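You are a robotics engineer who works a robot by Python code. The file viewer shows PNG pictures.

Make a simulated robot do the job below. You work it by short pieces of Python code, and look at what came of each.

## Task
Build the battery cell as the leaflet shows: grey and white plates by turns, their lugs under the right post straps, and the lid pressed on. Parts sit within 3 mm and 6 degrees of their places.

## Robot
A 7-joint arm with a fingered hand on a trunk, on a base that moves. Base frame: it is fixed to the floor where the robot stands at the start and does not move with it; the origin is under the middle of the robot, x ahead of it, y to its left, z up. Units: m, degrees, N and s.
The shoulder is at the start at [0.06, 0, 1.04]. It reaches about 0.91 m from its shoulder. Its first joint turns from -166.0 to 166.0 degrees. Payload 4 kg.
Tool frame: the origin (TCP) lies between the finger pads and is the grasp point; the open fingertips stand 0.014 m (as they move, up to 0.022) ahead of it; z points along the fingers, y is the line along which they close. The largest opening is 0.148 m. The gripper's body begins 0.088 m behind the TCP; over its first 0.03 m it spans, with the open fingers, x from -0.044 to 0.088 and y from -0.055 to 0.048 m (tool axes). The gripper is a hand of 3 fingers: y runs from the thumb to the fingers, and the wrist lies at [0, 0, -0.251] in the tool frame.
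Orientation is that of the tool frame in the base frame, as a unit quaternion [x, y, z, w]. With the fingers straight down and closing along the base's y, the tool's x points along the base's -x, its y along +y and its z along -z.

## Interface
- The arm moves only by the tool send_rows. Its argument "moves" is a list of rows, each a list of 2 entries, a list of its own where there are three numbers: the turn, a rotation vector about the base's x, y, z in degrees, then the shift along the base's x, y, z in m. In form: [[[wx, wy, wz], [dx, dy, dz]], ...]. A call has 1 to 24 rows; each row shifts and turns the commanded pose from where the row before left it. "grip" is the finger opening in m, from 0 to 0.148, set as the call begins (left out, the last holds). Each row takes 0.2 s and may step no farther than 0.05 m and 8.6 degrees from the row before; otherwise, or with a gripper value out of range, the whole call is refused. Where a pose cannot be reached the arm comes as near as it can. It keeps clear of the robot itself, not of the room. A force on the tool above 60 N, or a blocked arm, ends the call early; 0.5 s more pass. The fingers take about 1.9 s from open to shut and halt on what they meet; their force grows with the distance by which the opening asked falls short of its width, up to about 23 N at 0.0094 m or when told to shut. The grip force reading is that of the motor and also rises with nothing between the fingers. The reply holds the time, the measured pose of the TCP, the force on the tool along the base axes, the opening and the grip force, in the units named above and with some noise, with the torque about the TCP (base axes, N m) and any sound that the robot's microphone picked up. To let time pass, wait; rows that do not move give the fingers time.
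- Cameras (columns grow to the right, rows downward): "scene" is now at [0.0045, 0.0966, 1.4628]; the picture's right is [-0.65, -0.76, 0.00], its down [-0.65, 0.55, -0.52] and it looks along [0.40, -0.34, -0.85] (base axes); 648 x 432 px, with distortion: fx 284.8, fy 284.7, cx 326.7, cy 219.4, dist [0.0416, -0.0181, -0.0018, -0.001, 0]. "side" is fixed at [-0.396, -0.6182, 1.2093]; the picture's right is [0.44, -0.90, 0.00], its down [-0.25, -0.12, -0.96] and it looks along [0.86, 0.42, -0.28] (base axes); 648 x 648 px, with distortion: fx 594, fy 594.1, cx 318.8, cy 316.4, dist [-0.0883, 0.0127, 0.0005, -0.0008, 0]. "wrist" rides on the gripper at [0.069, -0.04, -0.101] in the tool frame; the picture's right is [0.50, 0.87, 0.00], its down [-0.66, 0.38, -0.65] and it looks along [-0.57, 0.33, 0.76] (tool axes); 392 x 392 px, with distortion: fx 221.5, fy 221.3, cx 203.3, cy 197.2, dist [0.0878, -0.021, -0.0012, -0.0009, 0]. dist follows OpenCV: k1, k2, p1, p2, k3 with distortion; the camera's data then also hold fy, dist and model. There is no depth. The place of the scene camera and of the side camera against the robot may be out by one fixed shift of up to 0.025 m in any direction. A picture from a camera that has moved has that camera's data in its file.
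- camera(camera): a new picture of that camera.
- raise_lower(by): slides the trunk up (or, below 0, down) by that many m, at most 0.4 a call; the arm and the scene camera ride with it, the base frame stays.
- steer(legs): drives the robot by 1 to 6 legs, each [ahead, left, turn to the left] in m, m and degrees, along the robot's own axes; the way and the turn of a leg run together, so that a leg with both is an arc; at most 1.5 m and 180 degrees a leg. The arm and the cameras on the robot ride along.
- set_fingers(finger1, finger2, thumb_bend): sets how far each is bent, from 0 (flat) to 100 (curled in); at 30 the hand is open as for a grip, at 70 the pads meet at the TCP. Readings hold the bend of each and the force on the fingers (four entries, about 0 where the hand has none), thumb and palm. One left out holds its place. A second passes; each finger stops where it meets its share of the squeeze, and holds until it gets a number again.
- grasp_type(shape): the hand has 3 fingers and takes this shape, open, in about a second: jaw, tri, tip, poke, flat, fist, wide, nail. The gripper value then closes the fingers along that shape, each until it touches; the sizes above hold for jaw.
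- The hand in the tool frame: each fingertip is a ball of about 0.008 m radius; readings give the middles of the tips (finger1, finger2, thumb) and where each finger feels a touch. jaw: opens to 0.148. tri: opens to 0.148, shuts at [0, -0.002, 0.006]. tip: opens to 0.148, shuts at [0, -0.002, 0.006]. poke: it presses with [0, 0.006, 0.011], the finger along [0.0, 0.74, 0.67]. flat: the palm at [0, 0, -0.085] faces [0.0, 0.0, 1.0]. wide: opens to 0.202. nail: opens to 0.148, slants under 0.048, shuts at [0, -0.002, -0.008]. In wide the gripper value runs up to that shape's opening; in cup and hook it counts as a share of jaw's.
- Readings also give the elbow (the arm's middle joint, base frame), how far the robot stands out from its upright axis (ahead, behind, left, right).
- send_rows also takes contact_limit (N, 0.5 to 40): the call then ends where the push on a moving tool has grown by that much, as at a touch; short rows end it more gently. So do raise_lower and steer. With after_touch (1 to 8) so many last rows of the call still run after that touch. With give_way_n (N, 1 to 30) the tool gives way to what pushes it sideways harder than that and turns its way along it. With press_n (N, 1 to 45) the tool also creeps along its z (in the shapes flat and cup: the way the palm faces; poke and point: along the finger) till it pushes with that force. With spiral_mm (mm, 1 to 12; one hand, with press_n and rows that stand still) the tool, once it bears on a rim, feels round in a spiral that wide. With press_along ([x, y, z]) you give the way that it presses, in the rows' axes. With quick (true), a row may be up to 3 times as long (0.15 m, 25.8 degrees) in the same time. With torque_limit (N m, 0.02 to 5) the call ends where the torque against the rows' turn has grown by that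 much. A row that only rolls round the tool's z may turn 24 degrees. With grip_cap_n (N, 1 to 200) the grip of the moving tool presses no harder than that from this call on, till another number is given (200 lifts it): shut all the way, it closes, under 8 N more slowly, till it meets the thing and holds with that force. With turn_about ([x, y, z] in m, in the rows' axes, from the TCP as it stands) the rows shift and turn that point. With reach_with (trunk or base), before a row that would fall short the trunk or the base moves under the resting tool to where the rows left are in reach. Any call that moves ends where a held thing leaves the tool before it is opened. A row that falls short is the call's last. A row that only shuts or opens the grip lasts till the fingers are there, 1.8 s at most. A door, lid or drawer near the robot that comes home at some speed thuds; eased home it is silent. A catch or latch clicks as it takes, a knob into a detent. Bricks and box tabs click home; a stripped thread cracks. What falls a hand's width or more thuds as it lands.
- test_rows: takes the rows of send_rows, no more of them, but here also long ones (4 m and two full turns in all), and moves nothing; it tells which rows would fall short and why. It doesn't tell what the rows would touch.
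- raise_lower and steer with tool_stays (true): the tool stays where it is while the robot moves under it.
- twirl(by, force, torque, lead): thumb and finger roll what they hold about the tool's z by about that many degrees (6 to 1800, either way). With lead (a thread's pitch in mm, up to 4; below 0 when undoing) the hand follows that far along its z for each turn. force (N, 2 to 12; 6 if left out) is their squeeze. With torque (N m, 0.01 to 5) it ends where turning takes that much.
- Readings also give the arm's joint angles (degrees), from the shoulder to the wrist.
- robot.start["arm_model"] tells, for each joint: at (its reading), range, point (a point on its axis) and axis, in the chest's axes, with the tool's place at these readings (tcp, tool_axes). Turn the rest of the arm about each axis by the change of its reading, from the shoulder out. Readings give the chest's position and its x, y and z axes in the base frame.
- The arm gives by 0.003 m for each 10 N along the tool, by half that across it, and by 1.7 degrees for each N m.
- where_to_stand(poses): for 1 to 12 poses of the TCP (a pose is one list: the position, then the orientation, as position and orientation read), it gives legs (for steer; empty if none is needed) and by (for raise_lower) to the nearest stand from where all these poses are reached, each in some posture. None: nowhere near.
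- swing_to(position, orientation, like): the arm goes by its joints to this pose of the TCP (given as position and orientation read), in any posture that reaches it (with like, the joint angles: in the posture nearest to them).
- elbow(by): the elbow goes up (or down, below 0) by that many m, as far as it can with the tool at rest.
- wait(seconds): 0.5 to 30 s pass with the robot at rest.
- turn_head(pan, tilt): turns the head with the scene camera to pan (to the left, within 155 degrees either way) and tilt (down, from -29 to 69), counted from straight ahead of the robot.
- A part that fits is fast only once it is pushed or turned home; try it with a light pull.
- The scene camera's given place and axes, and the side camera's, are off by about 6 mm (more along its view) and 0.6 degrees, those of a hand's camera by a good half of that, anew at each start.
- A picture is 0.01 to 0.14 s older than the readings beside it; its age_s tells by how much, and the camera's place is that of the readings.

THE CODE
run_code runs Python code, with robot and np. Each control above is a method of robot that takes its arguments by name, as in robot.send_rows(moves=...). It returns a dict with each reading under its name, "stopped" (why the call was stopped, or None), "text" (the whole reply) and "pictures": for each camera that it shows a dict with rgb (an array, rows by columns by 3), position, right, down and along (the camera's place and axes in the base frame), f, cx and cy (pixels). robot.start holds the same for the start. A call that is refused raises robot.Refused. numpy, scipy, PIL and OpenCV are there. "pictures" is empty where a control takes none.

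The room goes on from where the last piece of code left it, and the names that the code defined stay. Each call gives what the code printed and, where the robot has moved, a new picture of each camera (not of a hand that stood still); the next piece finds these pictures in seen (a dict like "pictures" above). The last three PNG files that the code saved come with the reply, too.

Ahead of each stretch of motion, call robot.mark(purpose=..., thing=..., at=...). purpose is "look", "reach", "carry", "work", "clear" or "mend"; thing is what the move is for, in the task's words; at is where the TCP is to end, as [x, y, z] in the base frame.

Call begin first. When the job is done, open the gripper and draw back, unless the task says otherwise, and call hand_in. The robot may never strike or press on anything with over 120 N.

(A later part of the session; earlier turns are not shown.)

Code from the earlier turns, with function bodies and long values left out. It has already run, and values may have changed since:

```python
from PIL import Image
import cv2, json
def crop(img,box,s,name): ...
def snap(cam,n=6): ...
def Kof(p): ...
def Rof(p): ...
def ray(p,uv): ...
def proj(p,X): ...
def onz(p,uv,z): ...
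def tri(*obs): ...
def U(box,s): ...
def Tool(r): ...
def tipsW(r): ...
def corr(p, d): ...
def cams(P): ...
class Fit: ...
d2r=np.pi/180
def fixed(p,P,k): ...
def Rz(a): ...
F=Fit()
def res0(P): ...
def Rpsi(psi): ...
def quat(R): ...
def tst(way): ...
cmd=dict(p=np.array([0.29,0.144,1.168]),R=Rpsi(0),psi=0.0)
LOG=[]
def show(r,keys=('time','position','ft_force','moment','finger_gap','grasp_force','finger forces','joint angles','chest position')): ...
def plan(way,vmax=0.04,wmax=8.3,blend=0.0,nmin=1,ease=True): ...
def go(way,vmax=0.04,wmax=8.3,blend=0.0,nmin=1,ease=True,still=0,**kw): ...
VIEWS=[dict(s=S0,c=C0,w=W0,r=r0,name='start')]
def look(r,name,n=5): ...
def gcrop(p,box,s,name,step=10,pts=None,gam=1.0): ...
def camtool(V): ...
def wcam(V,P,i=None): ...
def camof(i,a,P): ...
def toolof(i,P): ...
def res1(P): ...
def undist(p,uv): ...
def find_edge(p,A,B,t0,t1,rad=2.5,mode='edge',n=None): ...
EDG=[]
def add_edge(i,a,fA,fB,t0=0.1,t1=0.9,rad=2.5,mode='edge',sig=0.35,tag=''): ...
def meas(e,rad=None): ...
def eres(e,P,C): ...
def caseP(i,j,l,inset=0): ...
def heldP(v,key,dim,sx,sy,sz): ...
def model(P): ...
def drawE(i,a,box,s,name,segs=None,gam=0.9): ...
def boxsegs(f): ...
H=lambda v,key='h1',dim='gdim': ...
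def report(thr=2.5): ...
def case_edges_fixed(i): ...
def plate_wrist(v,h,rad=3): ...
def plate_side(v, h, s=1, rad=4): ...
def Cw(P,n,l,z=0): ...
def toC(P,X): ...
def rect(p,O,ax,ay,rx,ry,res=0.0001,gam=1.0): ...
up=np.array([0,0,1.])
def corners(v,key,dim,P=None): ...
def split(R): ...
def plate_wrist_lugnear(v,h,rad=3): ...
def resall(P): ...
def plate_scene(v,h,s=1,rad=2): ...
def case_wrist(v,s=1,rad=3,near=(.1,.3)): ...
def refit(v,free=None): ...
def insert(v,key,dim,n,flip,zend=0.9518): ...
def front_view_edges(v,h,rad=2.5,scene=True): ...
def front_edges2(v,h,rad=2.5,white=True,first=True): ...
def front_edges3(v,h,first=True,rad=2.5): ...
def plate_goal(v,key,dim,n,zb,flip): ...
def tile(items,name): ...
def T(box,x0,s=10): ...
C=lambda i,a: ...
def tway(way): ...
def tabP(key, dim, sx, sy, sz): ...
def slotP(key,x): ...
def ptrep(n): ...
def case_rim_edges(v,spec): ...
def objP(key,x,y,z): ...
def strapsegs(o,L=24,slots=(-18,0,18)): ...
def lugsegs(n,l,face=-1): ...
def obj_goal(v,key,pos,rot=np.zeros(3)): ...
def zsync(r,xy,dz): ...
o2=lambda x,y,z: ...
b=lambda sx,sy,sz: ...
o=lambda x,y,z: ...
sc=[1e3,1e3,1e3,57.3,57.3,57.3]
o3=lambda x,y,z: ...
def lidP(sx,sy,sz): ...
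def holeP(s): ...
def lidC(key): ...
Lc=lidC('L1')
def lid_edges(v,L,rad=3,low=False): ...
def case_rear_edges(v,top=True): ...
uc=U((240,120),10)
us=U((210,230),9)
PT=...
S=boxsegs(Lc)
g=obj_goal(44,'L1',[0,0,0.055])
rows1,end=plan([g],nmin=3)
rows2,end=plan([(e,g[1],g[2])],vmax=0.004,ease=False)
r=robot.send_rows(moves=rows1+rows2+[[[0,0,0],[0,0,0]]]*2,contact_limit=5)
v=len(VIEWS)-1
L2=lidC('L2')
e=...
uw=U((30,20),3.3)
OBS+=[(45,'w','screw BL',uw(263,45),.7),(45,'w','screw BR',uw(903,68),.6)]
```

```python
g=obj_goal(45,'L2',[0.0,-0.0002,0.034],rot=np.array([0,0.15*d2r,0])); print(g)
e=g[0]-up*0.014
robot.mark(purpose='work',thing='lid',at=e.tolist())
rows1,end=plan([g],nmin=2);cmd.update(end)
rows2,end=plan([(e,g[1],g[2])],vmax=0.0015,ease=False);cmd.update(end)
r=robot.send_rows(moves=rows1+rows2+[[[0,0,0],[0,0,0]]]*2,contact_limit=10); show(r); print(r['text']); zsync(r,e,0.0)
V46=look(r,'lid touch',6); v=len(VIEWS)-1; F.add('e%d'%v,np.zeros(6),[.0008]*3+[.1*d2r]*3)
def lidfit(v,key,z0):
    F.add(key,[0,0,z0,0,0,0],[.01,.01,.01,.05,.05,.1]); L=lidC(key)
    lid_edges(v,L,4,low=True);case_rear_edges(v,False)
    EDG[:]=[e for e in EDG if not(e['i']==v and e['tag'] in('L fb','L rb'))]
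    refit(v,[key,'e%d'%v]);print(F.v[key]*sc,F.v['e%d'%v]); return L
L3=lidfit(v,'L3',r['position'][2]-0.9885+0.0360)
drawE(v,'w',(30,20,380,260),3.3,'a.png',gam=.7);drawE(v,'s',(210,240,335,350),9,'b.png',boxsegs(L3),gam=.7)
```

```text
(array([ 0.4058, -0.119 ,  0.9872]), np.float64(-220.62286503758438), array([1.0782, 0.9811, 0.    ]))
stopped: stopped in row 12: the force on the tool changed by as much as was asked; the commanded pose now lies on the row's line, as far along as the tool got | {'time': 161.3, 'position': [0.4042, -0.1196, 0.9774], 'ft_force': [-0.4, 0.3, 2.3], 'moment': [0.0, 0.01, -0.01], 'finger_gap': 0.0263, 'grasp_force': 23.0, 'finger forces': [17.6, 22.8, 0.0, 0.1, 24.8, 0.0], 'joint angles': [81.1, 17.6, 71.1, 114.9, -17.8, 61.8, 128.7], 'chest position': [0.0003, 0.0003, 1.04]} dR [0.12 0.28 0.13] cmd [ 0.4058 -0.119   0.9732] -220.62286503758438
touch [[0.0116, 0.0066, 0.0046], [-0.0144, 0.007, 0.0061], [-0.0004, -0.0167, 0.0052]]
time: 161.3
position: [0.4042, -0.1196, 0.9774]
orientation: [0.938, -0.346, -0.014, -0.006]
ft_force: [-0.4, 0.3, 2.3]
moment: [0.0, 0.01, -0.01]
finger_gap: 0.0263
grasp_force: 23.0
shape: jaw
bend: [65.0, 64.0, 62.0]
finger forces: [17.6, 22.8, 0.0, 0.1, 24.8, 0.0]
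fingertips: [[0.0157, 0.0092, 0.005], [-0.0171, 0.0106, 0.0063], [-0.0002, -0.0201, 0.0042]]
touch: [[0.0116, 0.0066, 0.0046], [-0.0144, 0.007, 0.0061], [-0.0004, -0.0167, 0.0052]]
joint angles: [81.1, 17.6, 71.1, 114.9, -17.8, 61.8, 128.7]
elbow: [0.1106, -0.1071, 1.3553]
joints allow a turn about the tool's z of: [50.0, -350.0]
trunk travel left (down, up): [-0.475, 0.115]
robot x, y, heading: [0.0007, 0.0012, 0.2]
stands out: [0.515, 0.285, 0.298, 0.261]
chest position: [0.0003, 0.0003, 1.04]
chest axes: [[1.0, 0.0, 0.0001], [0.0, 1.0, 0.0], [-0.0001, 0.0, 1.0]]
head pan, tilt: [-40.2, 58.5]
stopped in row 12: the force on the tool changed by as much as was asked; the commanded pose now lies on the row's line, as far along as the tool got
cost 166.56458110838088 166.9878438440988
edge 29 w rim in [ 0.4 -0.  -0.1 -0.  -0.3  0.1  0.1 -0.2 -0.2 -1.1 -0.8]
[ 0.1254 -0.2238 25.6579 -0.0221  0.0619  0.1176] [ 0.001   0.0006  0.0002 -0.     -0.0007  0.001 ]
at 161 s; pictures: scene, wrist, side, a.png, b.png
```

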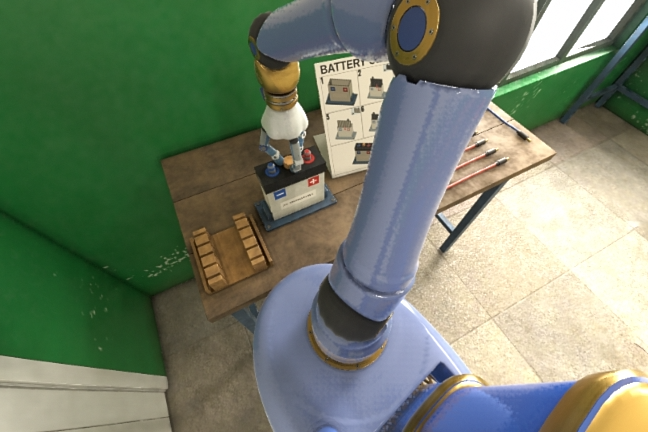

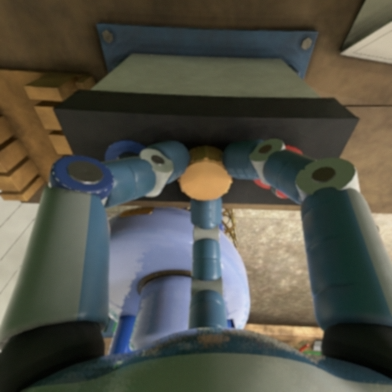

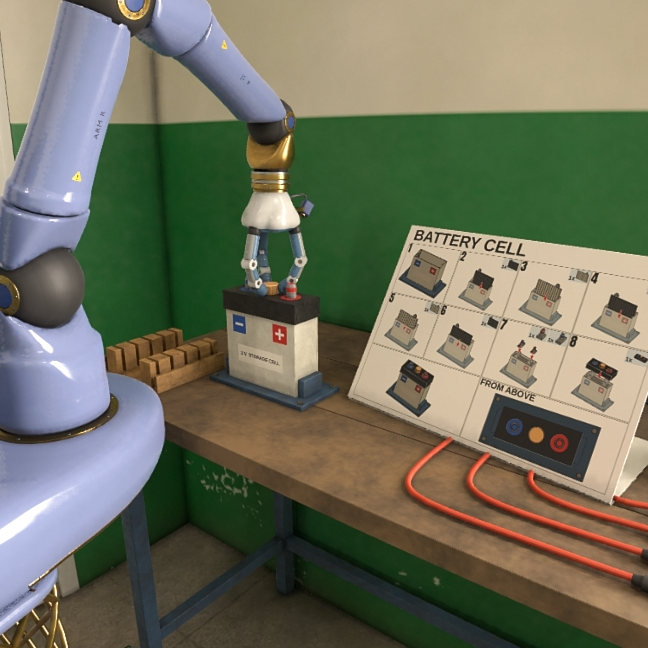

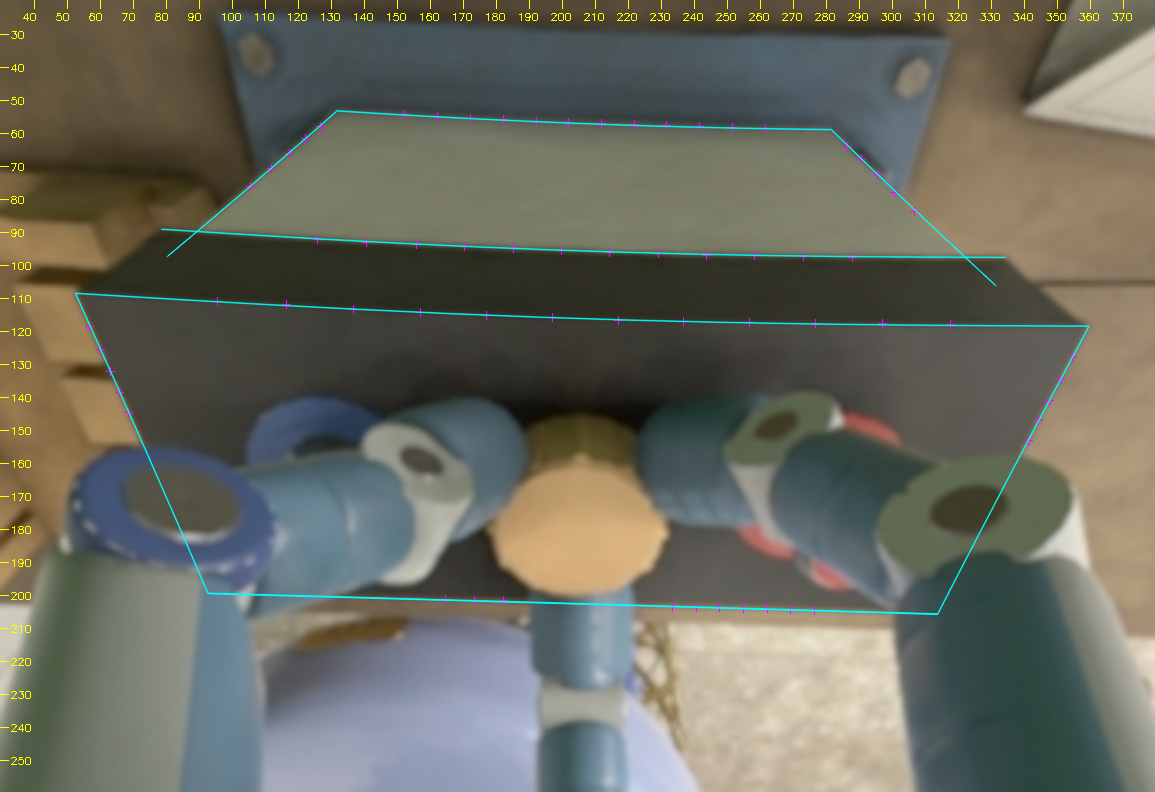

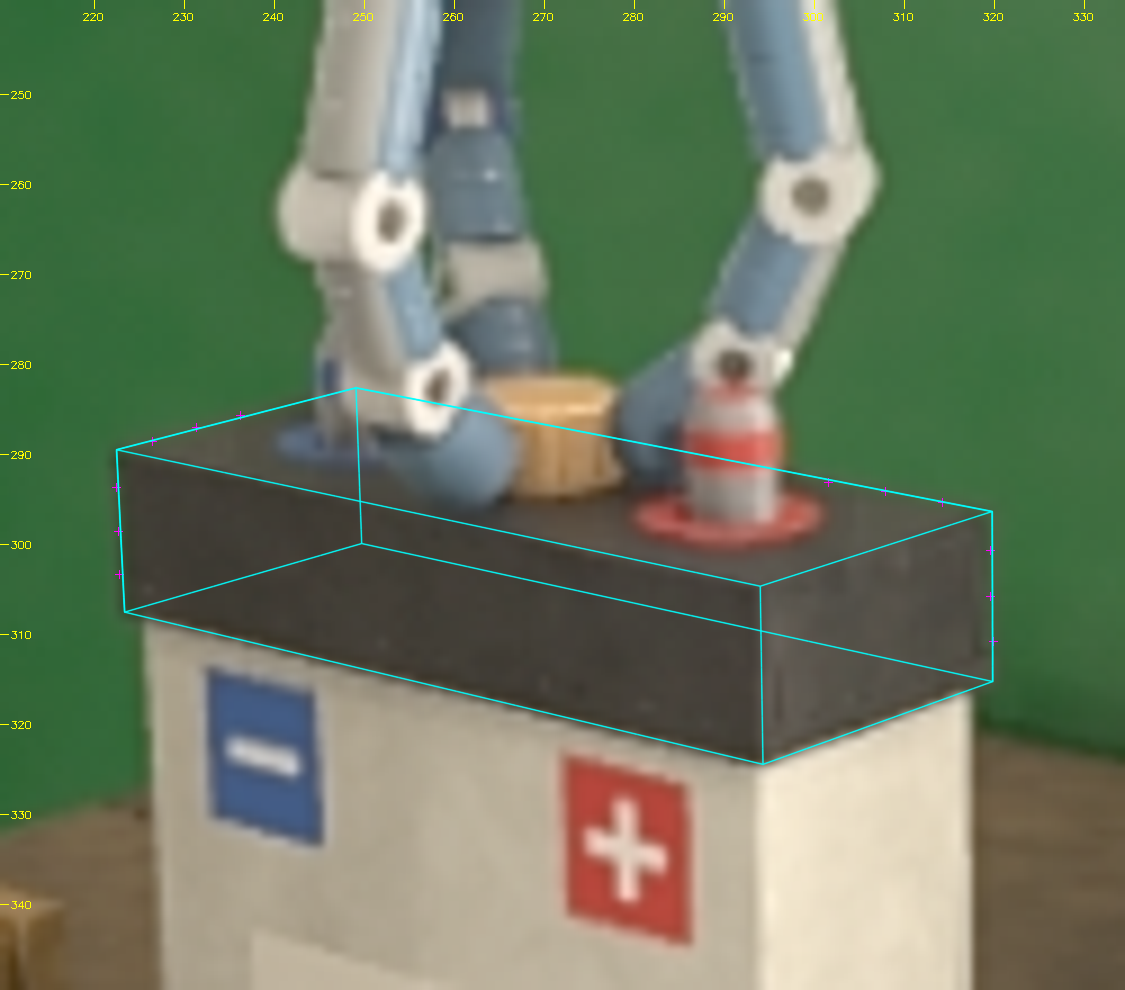

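```python
robot.mark(purpose='work',thing='lid',at=[0.405,-0.119,0.974])
r=robot.send_rows(moves=[[[0,0,0],[0,0,0]]]*5,press_n=30,press_along=[0,0,-1]); LOG.append(r); print(r['text'])
V47=look(r,'lid pressed',6); v=len(VIEWS)-1; F.add('e%d'%v,np.zeros(6),[.0008]*3+[.1*d2r]*3)
L4=lidfit(v,'L4',0.024)
drawE(v,'w',(30,20,380,260),3.3,'a.png',gam=.7);drawE(v,'s',(210,240,335,350),9,'b.png',boxsegs(L3),gam=.7)
```

```text
time: 162.6
position: [0.4055, -0.1181, 0.9763]
orientation: [0.938, -0.346, -0.012, -0.007]
ft_force: [-1.7, -2.2, 31.5]
mean force: [-1.13, -1.39, 22.2]
moment: [0.03, 0.04, -0.02]
finger_gap: 0.0287
grasp_force: 23.4
shape: jaw
bend: [65.0, 64.0, 62.0]
finger forces: [25.9, 28.1, 0.0, 0.0, 25.9, 0.0]
fingertips: [[0.016, 0.0094, 0.004], [-0.0175, 0.0101, 0.005], [0.0, -0.0195, 0.0038]]
touch: [[0.0117, 0.0067, 0.0045], [-0.0134, 0.0081, 0.0048], [-0.0002, -0.0156, 0.0038]]
joint angles: [80.1, 18.0, 70.3, 115.0, -18.2, 61.3, 129.1]
elbow: [0.113, -0.1078, 1.3565]
joints allow a turn about the tool's z of: [50.0, -350.0]
trunk travel left (down, up): [-0.475, 0.115]
robot x, y, heading: [0.0007, 0.0012, 0.2]
stands out: [0.515, 0.285, 0.299, 0.261]
chest position: [-0.0031, 0.0003, 1.0401]
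chest axes: [[1.0, 0.0, 0.0016], [0.0, 1.0, -0.0003], [-0.0016, 0.0003, 1.0]]
head pan, tilt: [-40.2, 58.5]
heard: snap
cost 184.59329506594437 170.68655671167454
edge 29 w rim in [ 0.4 -0.  -0.1 -0.  -0.3  0.1  0.1 -0.2 -0.2 -1.1 -0.8]
[ 0.4412  0.4491 25.8146 -0.1964 -0.0032  0.1127] [ 0.0004 -0.0003 -0.0006 -0.0004 -0.0004  0.0006]
at 163 s; pictures: scene, wrist, side, a.png, b.png
```

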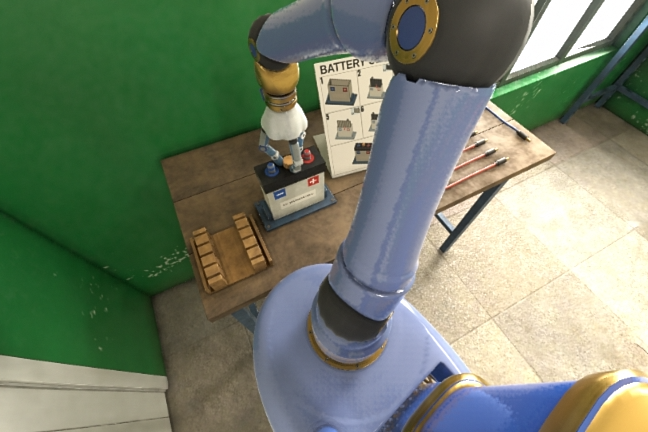

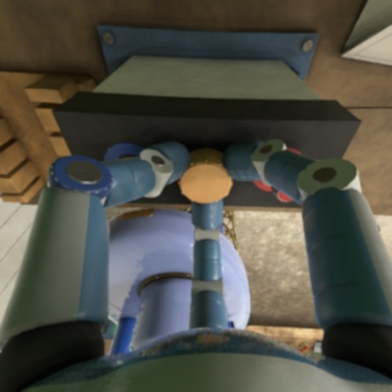

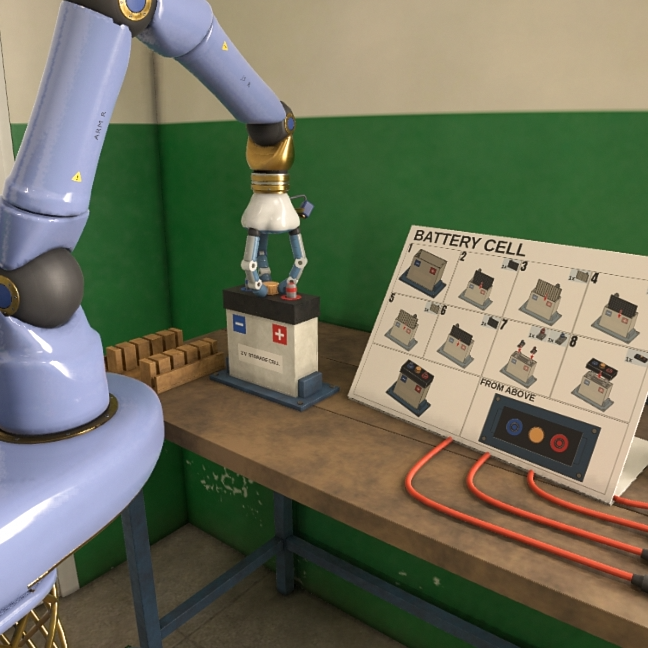

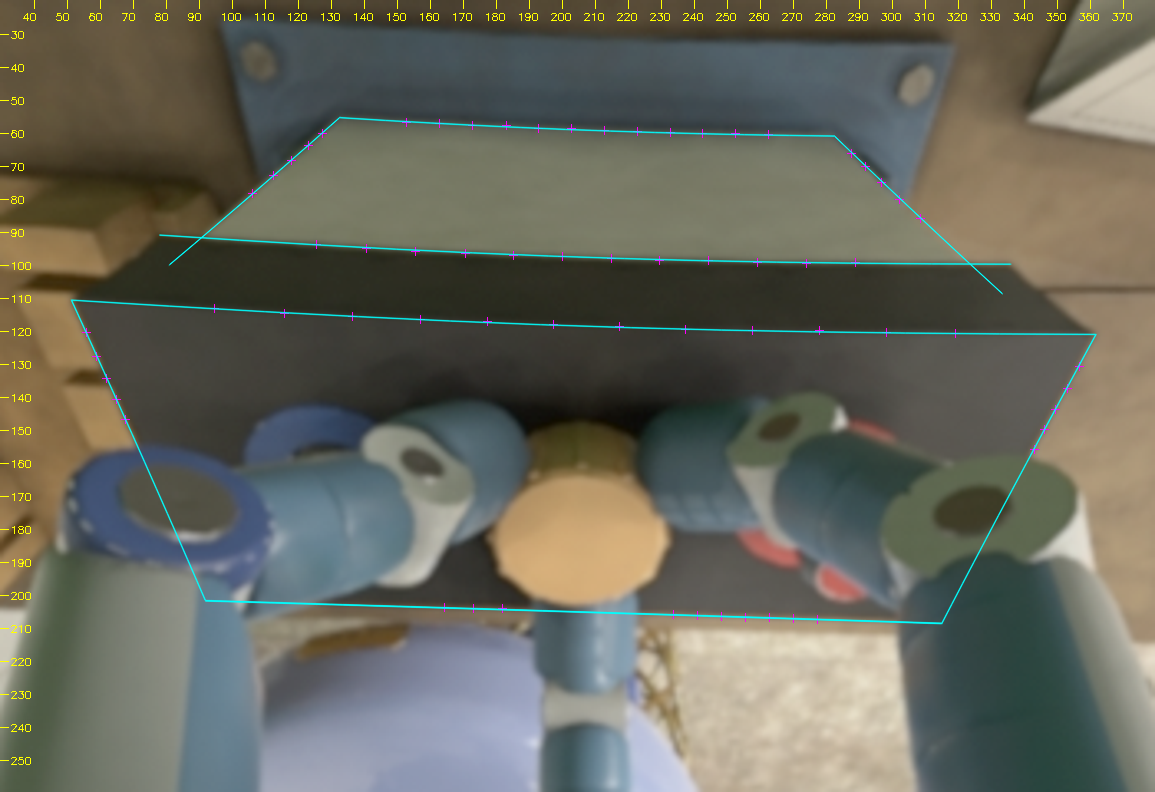

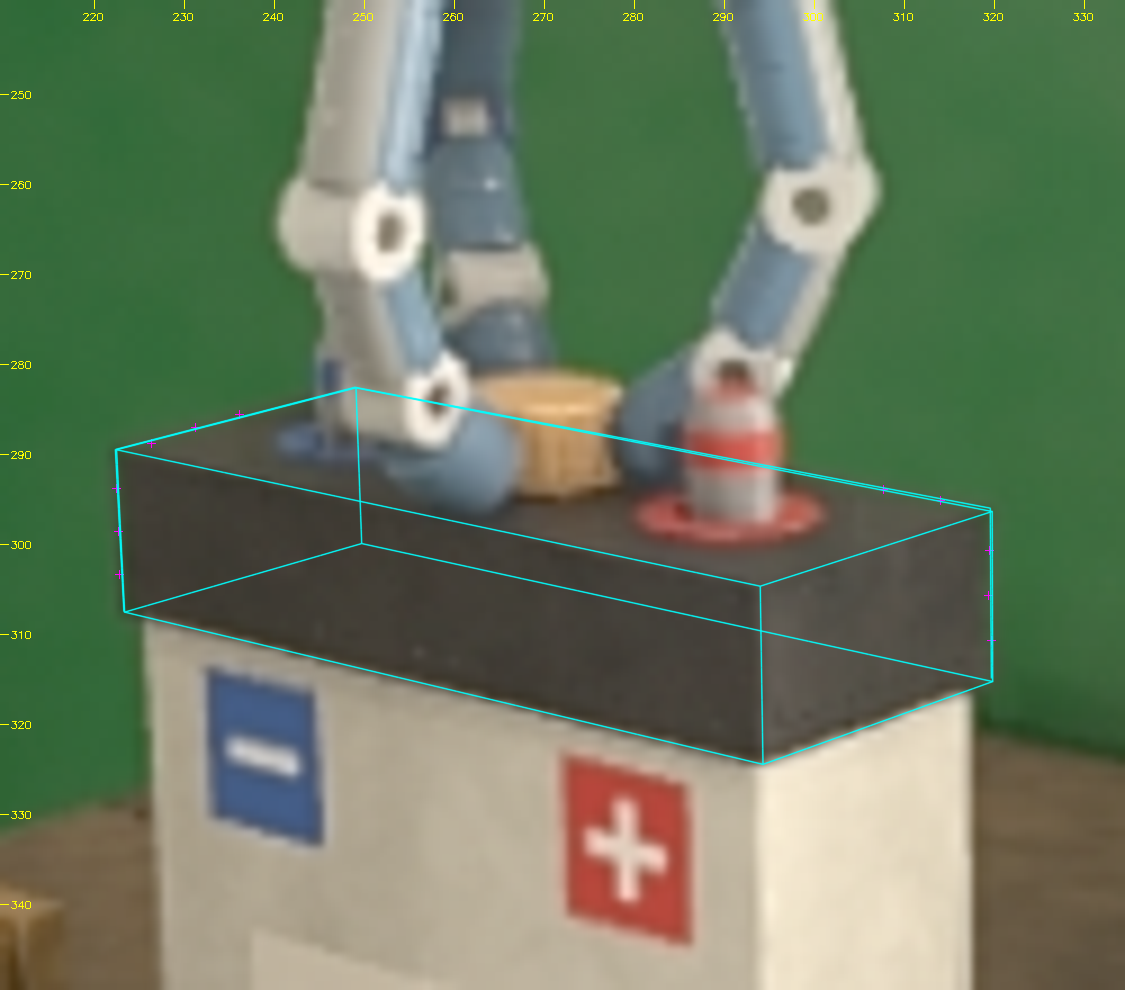

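```python
robot.mark(purpose='work',thing='lid',at=[0.4055,-0.118,0.978])
p=cmd['p'].copy()
r=go([(p+np.array([0,0,0.007]),cmd['psi'],cmd['tilt'])],nmin=3,still=2)
print(r['position'],r['ft_force'],r.get('mean force'),r.get('heard'))
```

```text
stopped: None | {'time': 163.7, 'position': [0.406, -0.1188, 0.9763], 'ft_force': [0.2, 0.0, 9.3], 'moment': [0.02, -0.04, -0.02], 'finger_gap': 0.0284, 'grasp_force': 22.7, 'finger forces': [23.4, 24.9, 0.1, 0.0, 23.6, 0.0], 'joint angles': [80.3, 17.5, 70.3, 114.9, -17.6, 61.6, 128.6], 'chest position': [-0.0012, -0.0005, 1.0391]} dR [0.3  0.1  0.02] cmd [ 0.4058 -0.119   0.9844] -220.62286503758438
touch [[0.0123, 0.007, 0.0041], [-0.013, 0.007, 0.0047], [0.0002, -0.0151, 0.0049]]
[0.406, -0.1188, 0.9763] [0.2, 0.0, 9.3] [-0.81, -1.11, 10.21] None
at 164 s; pictures: scene, wrist, side
```

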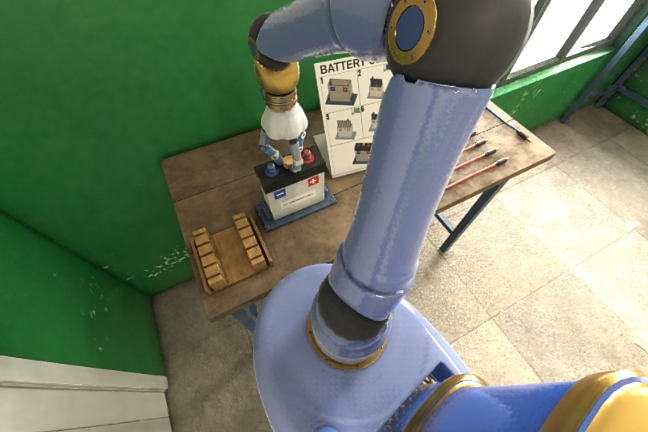

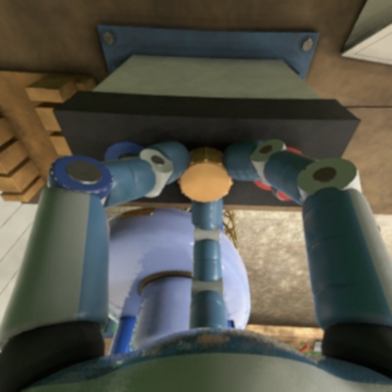

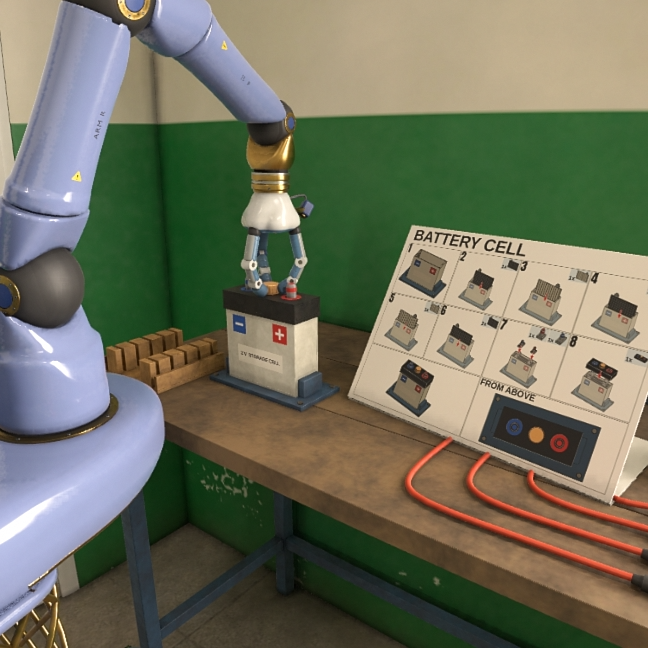

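```python
p=cmd['p'].copy()
r=go([(p+np.array([0,0,0.0045]),cmd['psi'],cmd['tilt'])],nmin=2,still=3)
print(r['position'],r['ft_force'],r.get('mean force'),r.get('heard'))
```

```text
stopped: None | {'time': 164.8, 'position': [0.4057, -0.1194, 0.9785], 'ft_force': [-0.8, 0.1, -2.0], 'moment': [0.02, -0.03, -0.01], 'finger_gap': 0.0279, 'grasp_force': 22.9, 'finger forces': [21.2, 22.4, 0.1, 0.0, 21.7, 0.0], 'joint angles': [80.5, 17.3, 70.3, 114.9, -17.3, 61.7, 128.4], 'chest position': [0.0004, -0.0007, 1.04]} dR [0.19 0.14 0.02] cmd [ 0.4058 -0.119   0.9889] -220.62286503758438
touch [[0.0119, 0.0074, 0.0048], [-0.0129, 0.0074, 0.0048], [-0.0002, -0.0148, 0.0052]]
[0.4057, -0.1194, 0.9785] [-0.8, 0.1, -2.0] [-0.25, -0.57, -1.28] None
at 165 s; pictures: scene, wrist, side
```

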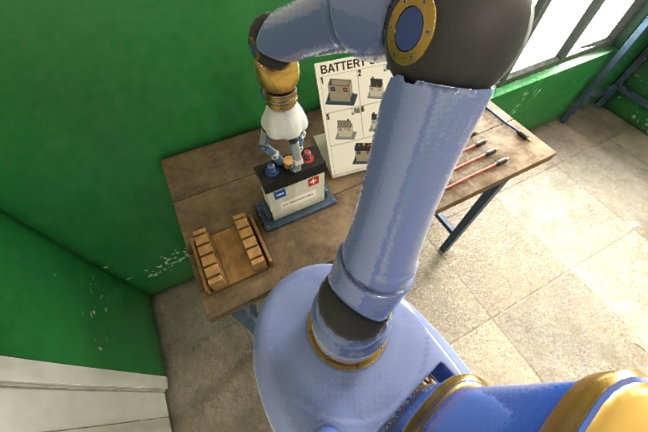

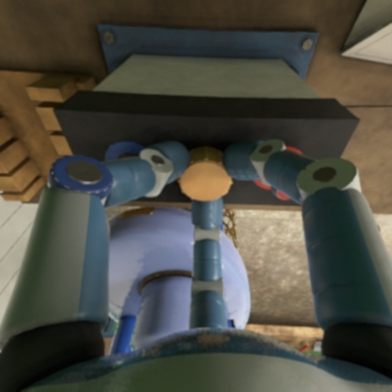

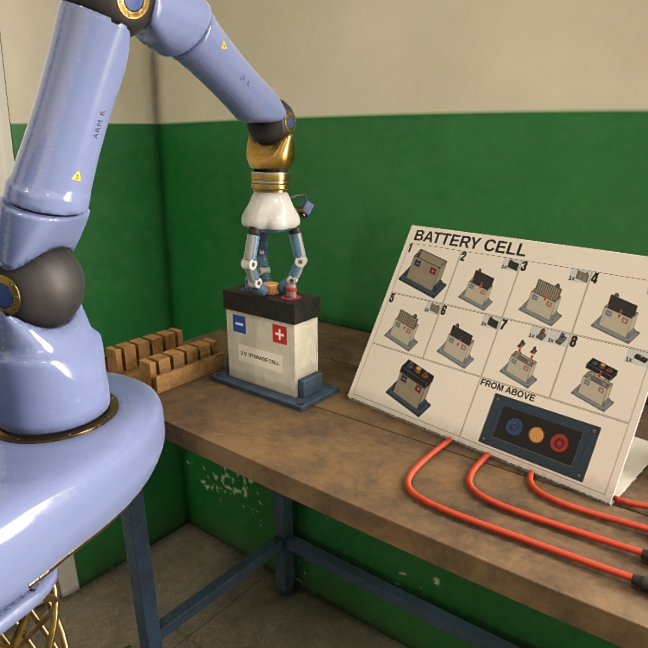

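```python
V=look(r,'lid pull',8)
A=VIEWS[-2]['s']['rgb'].astype(float); B=V['s']['rgb'].astype(float)
box=(210,260,335,345)
def cr(I): 
    c=np.clip(I[box[1]:box[3],box[0]:box[2]]/255,0,1)**0.6*255
    return cv2.resize(c.astype(np.uint8),None,fx=7,fy=7,interpolation=cv2.INTER_CUBIC)
Image.fromarray(np.vstack([cr(A),cr(B)])).save('a.png')
# lower edge of lid along columns
def edge(I,x0,x1,y0,y1):
    g=I.mean(2)[y0:y1,x0:x1].mean(1); d=np.diff(g); k=np.argmax(d); w=np.clip(d[max(k-2,0):k+3],0,None); return y0+.5+ (np.arange(max(k-2,0),max(k-2,0)+len(w))*w).sum()/w.sum()
for x in (230,250,262,285,305,312):
    print(x, round(edge(A,x,x+3,300,332),2), round(edge(B,x,x+3,300,332),2))
print(VIEWS[-2]['r']['position'],VIEWS[-2]['r']['ft_force'])
```

```text
230 309.76 309.74
250 314.52 314.53
262 317.37 317.36
285 323.03 323.03
305 320.41 320.41
312 317.72 317.72
[0.4055, -0.1181, 0.9763] [-1.7, -2.2, 31.5]
at 165 s; pictures: a.png
```

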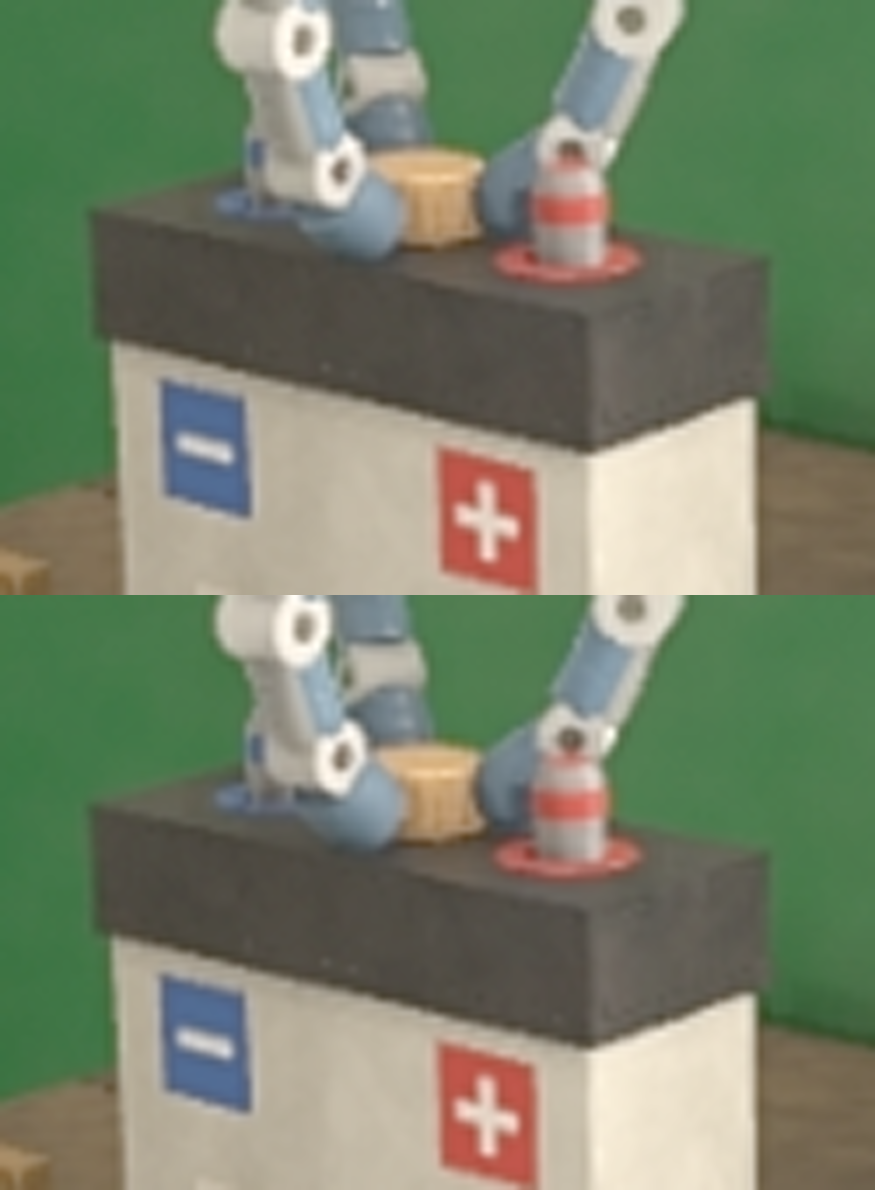

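```python
p=cmd['p'].copy()
r=go([(p+np.array([0,0,0.002]),cmd['psi'],cmd['tilt'])],nmin=1,still=3)
print(r['position'],r['ft_force'],r.get('mean force'),r.get('heard'))
B=snap('side',6)['rgb'].astype(float)
for x in (230,250,262,285,305,312):
    print(x, round(edge(A,x,x+3,300,332),2), round(edge(B,x,x+3,300,332),2))
```

```text
stopped: None | {'time': 165.7, 'position': [0.4057, -0.1194, 0.9788], 'ft_force': [-0.5, 0.5, -6.1], 'moment': [0.05, -0.03, -0.03], 'finger_gap': 0.0275, 'grasp_force': 22.8, 'finger forces': [20.0, 21.8, 0.0, 0.0, 21.1, 0.1], 'joint angles': [80.5, 17.2, 70.3, 114.9, -17.2, 61.7, 128.3], 'chest position': [0.0005, -0.0008, 1.04]} dR [0.19 0.14 0.02] cmd [ 0.4058 -0.119   0.9909] -220.62286503758438
touch [[0.0116, 0.0071, 0.005], [-0.0127, 0.0071, 0.0051], [0.0005, -0.0142, 0.0048]]
[0.4057, -0.1194, 0.9788] [-0.5, 0.5, -6.1] [-0.73, -0.42, -6.03] None
230 309.76 309.69
250 314.52 314.52
262 317.37 317.36
285 323.03 323.02
305 320.41 320.41
312 317.72 317.72
at 166 s; pictures: scene, wrist, side
```

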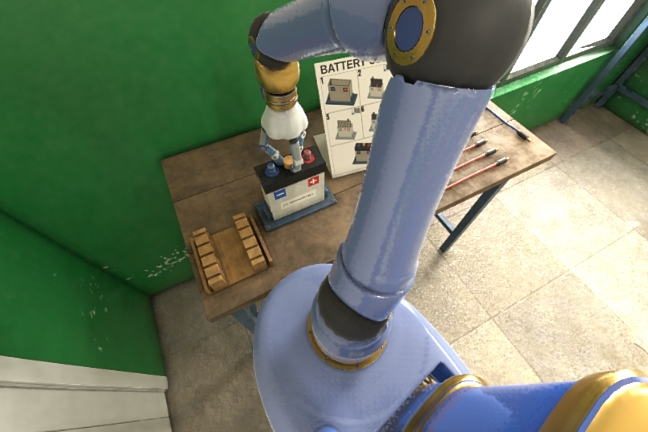

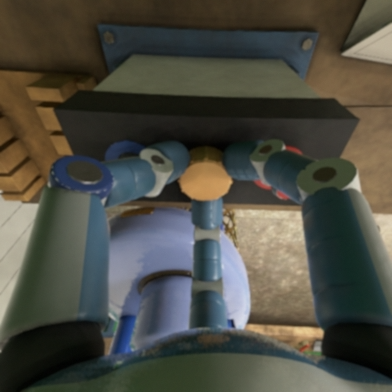

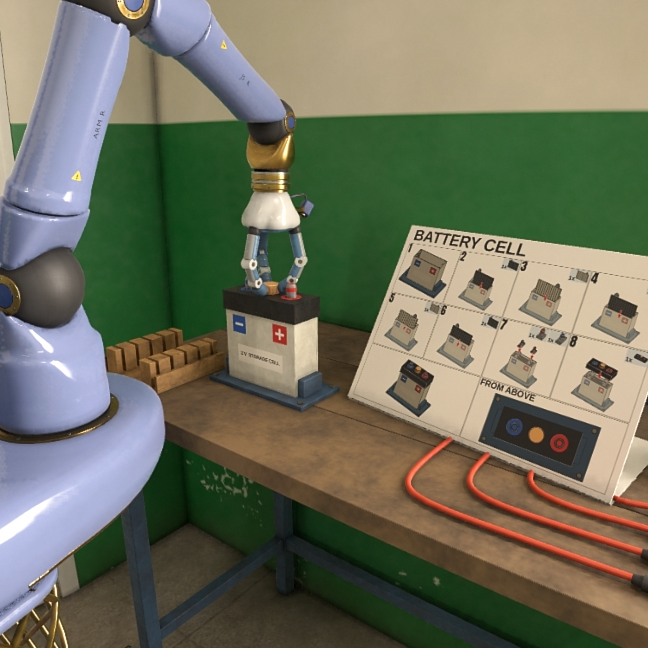

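```python
robot.mark(purpose='clear',thing='lid',at=[0.385,-0.10,1.13])
r=robot.send_rows(moves=[[[0,0,0],[0,0,0]]]*2,grip=0.040)
print(r['stopped'],r['position'],r['finger_gap'],r['finger forces'],r['ft_force'],r.get('heard'))
if max(r['finger forces'])<2.0:
    cmd['p']=np.array(r['position'])
    p=cmd['p'].copy()
    r=go([(p+np.array([0,0,0.05]),cmd['psi'],cmd['tilt'])],vmax=0.02,nmin=3)
    if not r['stopped']:
        r=go([(np.array([0.385,-0.10,1.13]),cmd['psi'],cmd['tilt'])],vmax=0.03,nmin=4,grip=0.10)
        print(r.get('heard'))
```

```text
None [0.4057, -0.1193, 0.9788] 0.0394 [0.8, 0.1, 0.0, 0.1, 0.1, 0.1] [0.8, 0.5, 2.1] None
stopped: None | {'time': 169.4, 'position': [0.4056, -0.1185, 1.0288], 'ft_force': [-0.3, -0.3, 0.2], 'moment': [-0.01, -0.02, 0.0], 'finger_gap': 0.0394, 'grasp_force': 0.0, 'finger forces': [0.0, 0.1, 0.0, 0.0, 0.0, 0.0], 'joint angles': [86.3, 11.9, 74.7, 109.2, -11.2, 69.4, 122.9], 'chest position': [0.0003, -0.0007, 1.0402]} dR [0.19 0.14 0.02] cmd [ 0.4057 -0.1193  1.0288] -220.62286503758438
stopped: None | {'time': 171.0, 'position': [0.3836, -0.0988, 1.1288], 'ft_force': [-1.0, -0.8, 0.2], 'moment': [0.01, 0.02, -0.02], 'finger_gap': 0.0995, 'grasp_force': 0.1, 'finger forces': [0.0, 0.0, 0.1, 0.0, 0.0, 0.0], 'joint angles': [96.8, -10.6, 69.6, 99.1, 10.5, 86.3, 102.0], 'chest position': [0.0004, -0.0007, 1.0404]} dR [0.19 0.14 0.02] cmd [ 0.385 -0.1    1.13 ] -220.62286503758438
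None
at 171 s; pictures: scene, wrist, side
```

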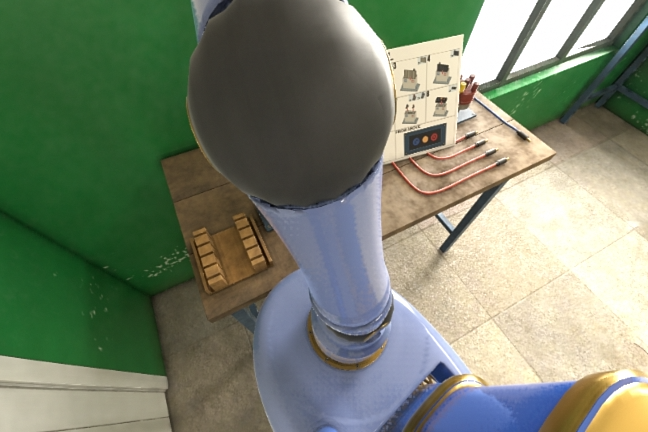

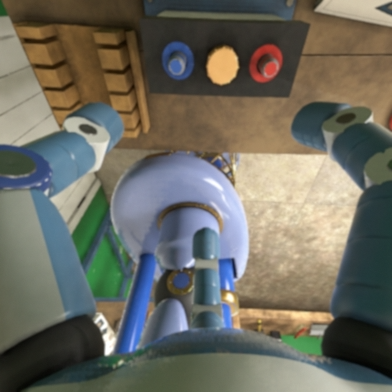

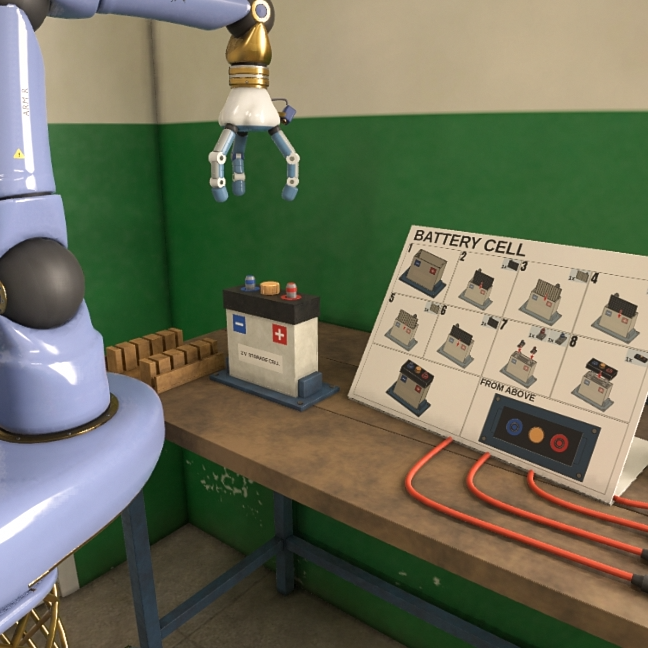

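```python
V=look(r,'final',6)
B=V['s']['rgb'].astype(float)
for x in (230,250,262,285,305,312):
    print(x, round(edge(A,x,x+3,300,332),2), round(edge(B,x,x+3,300,332),2))
gcrop(V['s'],(200,255,350,420),6,'a.png',gam=0.75)
gcrop(V['w'],(125,0,325,115),5,'b.png',gam=0.85)
gcrop(V['s'],(345,220,648,505),4,'c.png',gam=0.85)
```

```text
230 309.76 309.68
250 314.52 314.52
262 317.37 317.37
285 323.03 323.01
305 320.41 320.41
312 317.72 317.73
at 171 s; pictures: a.png, b.png, c.png
```

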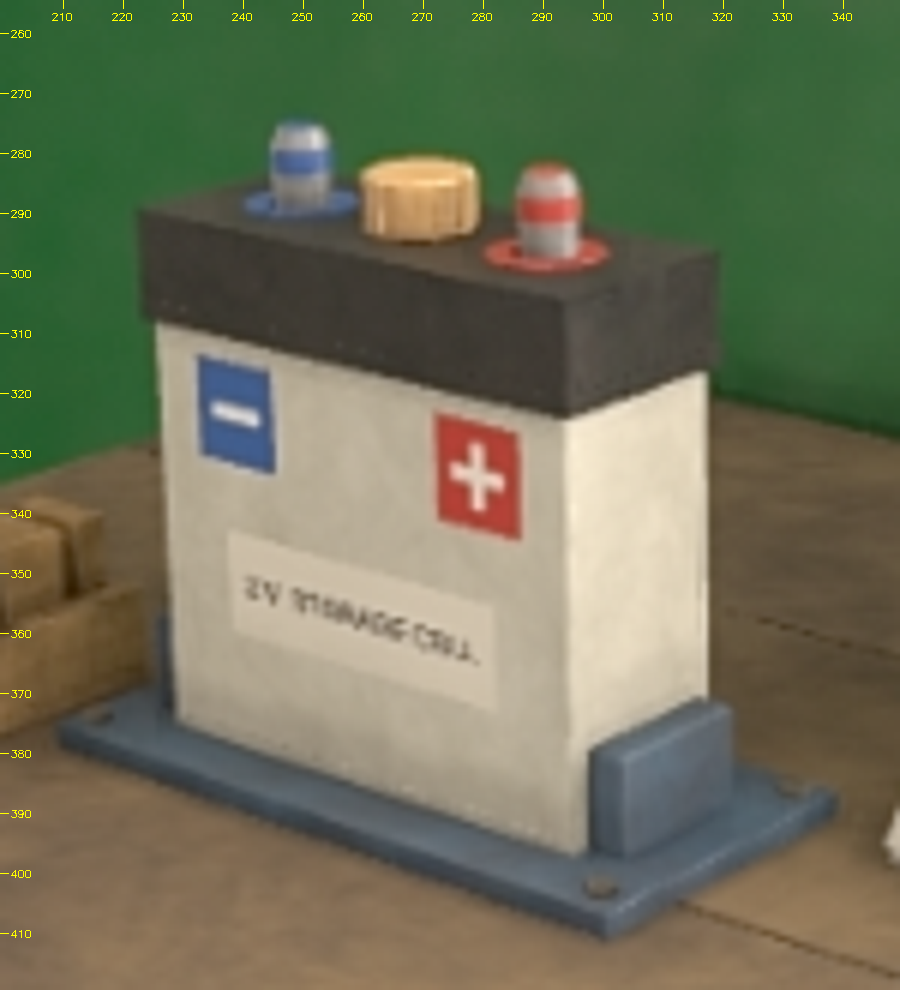

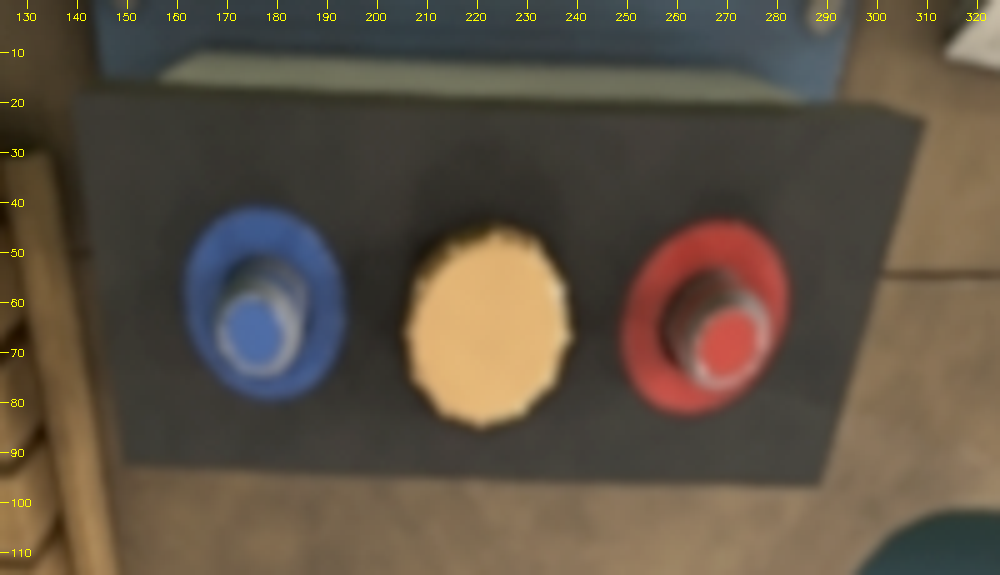

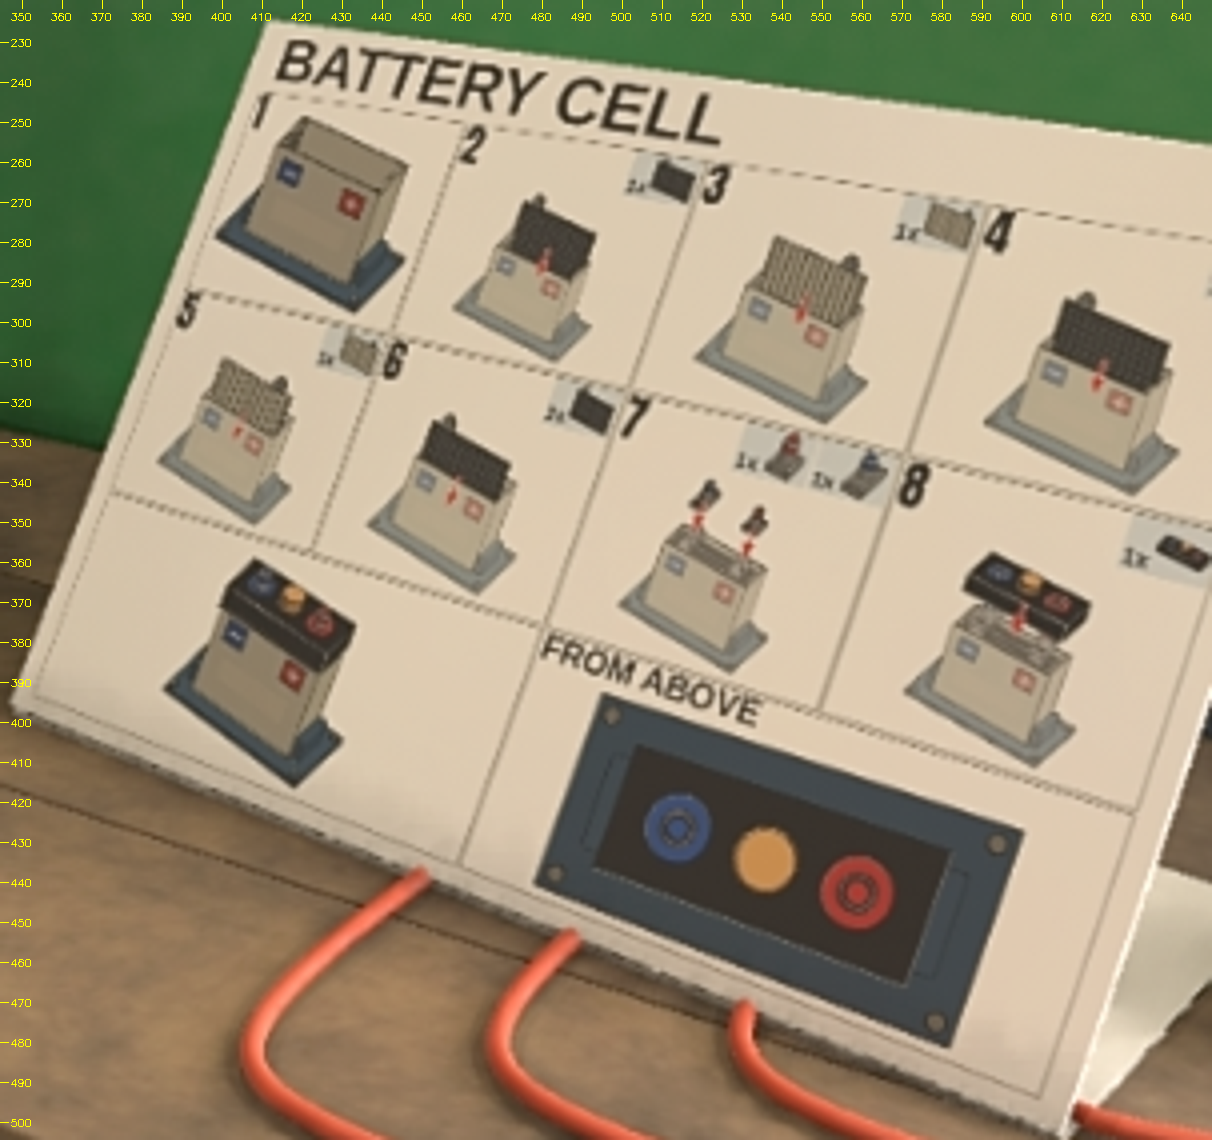

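Request:
hand_in()

```text
Handed in.
```

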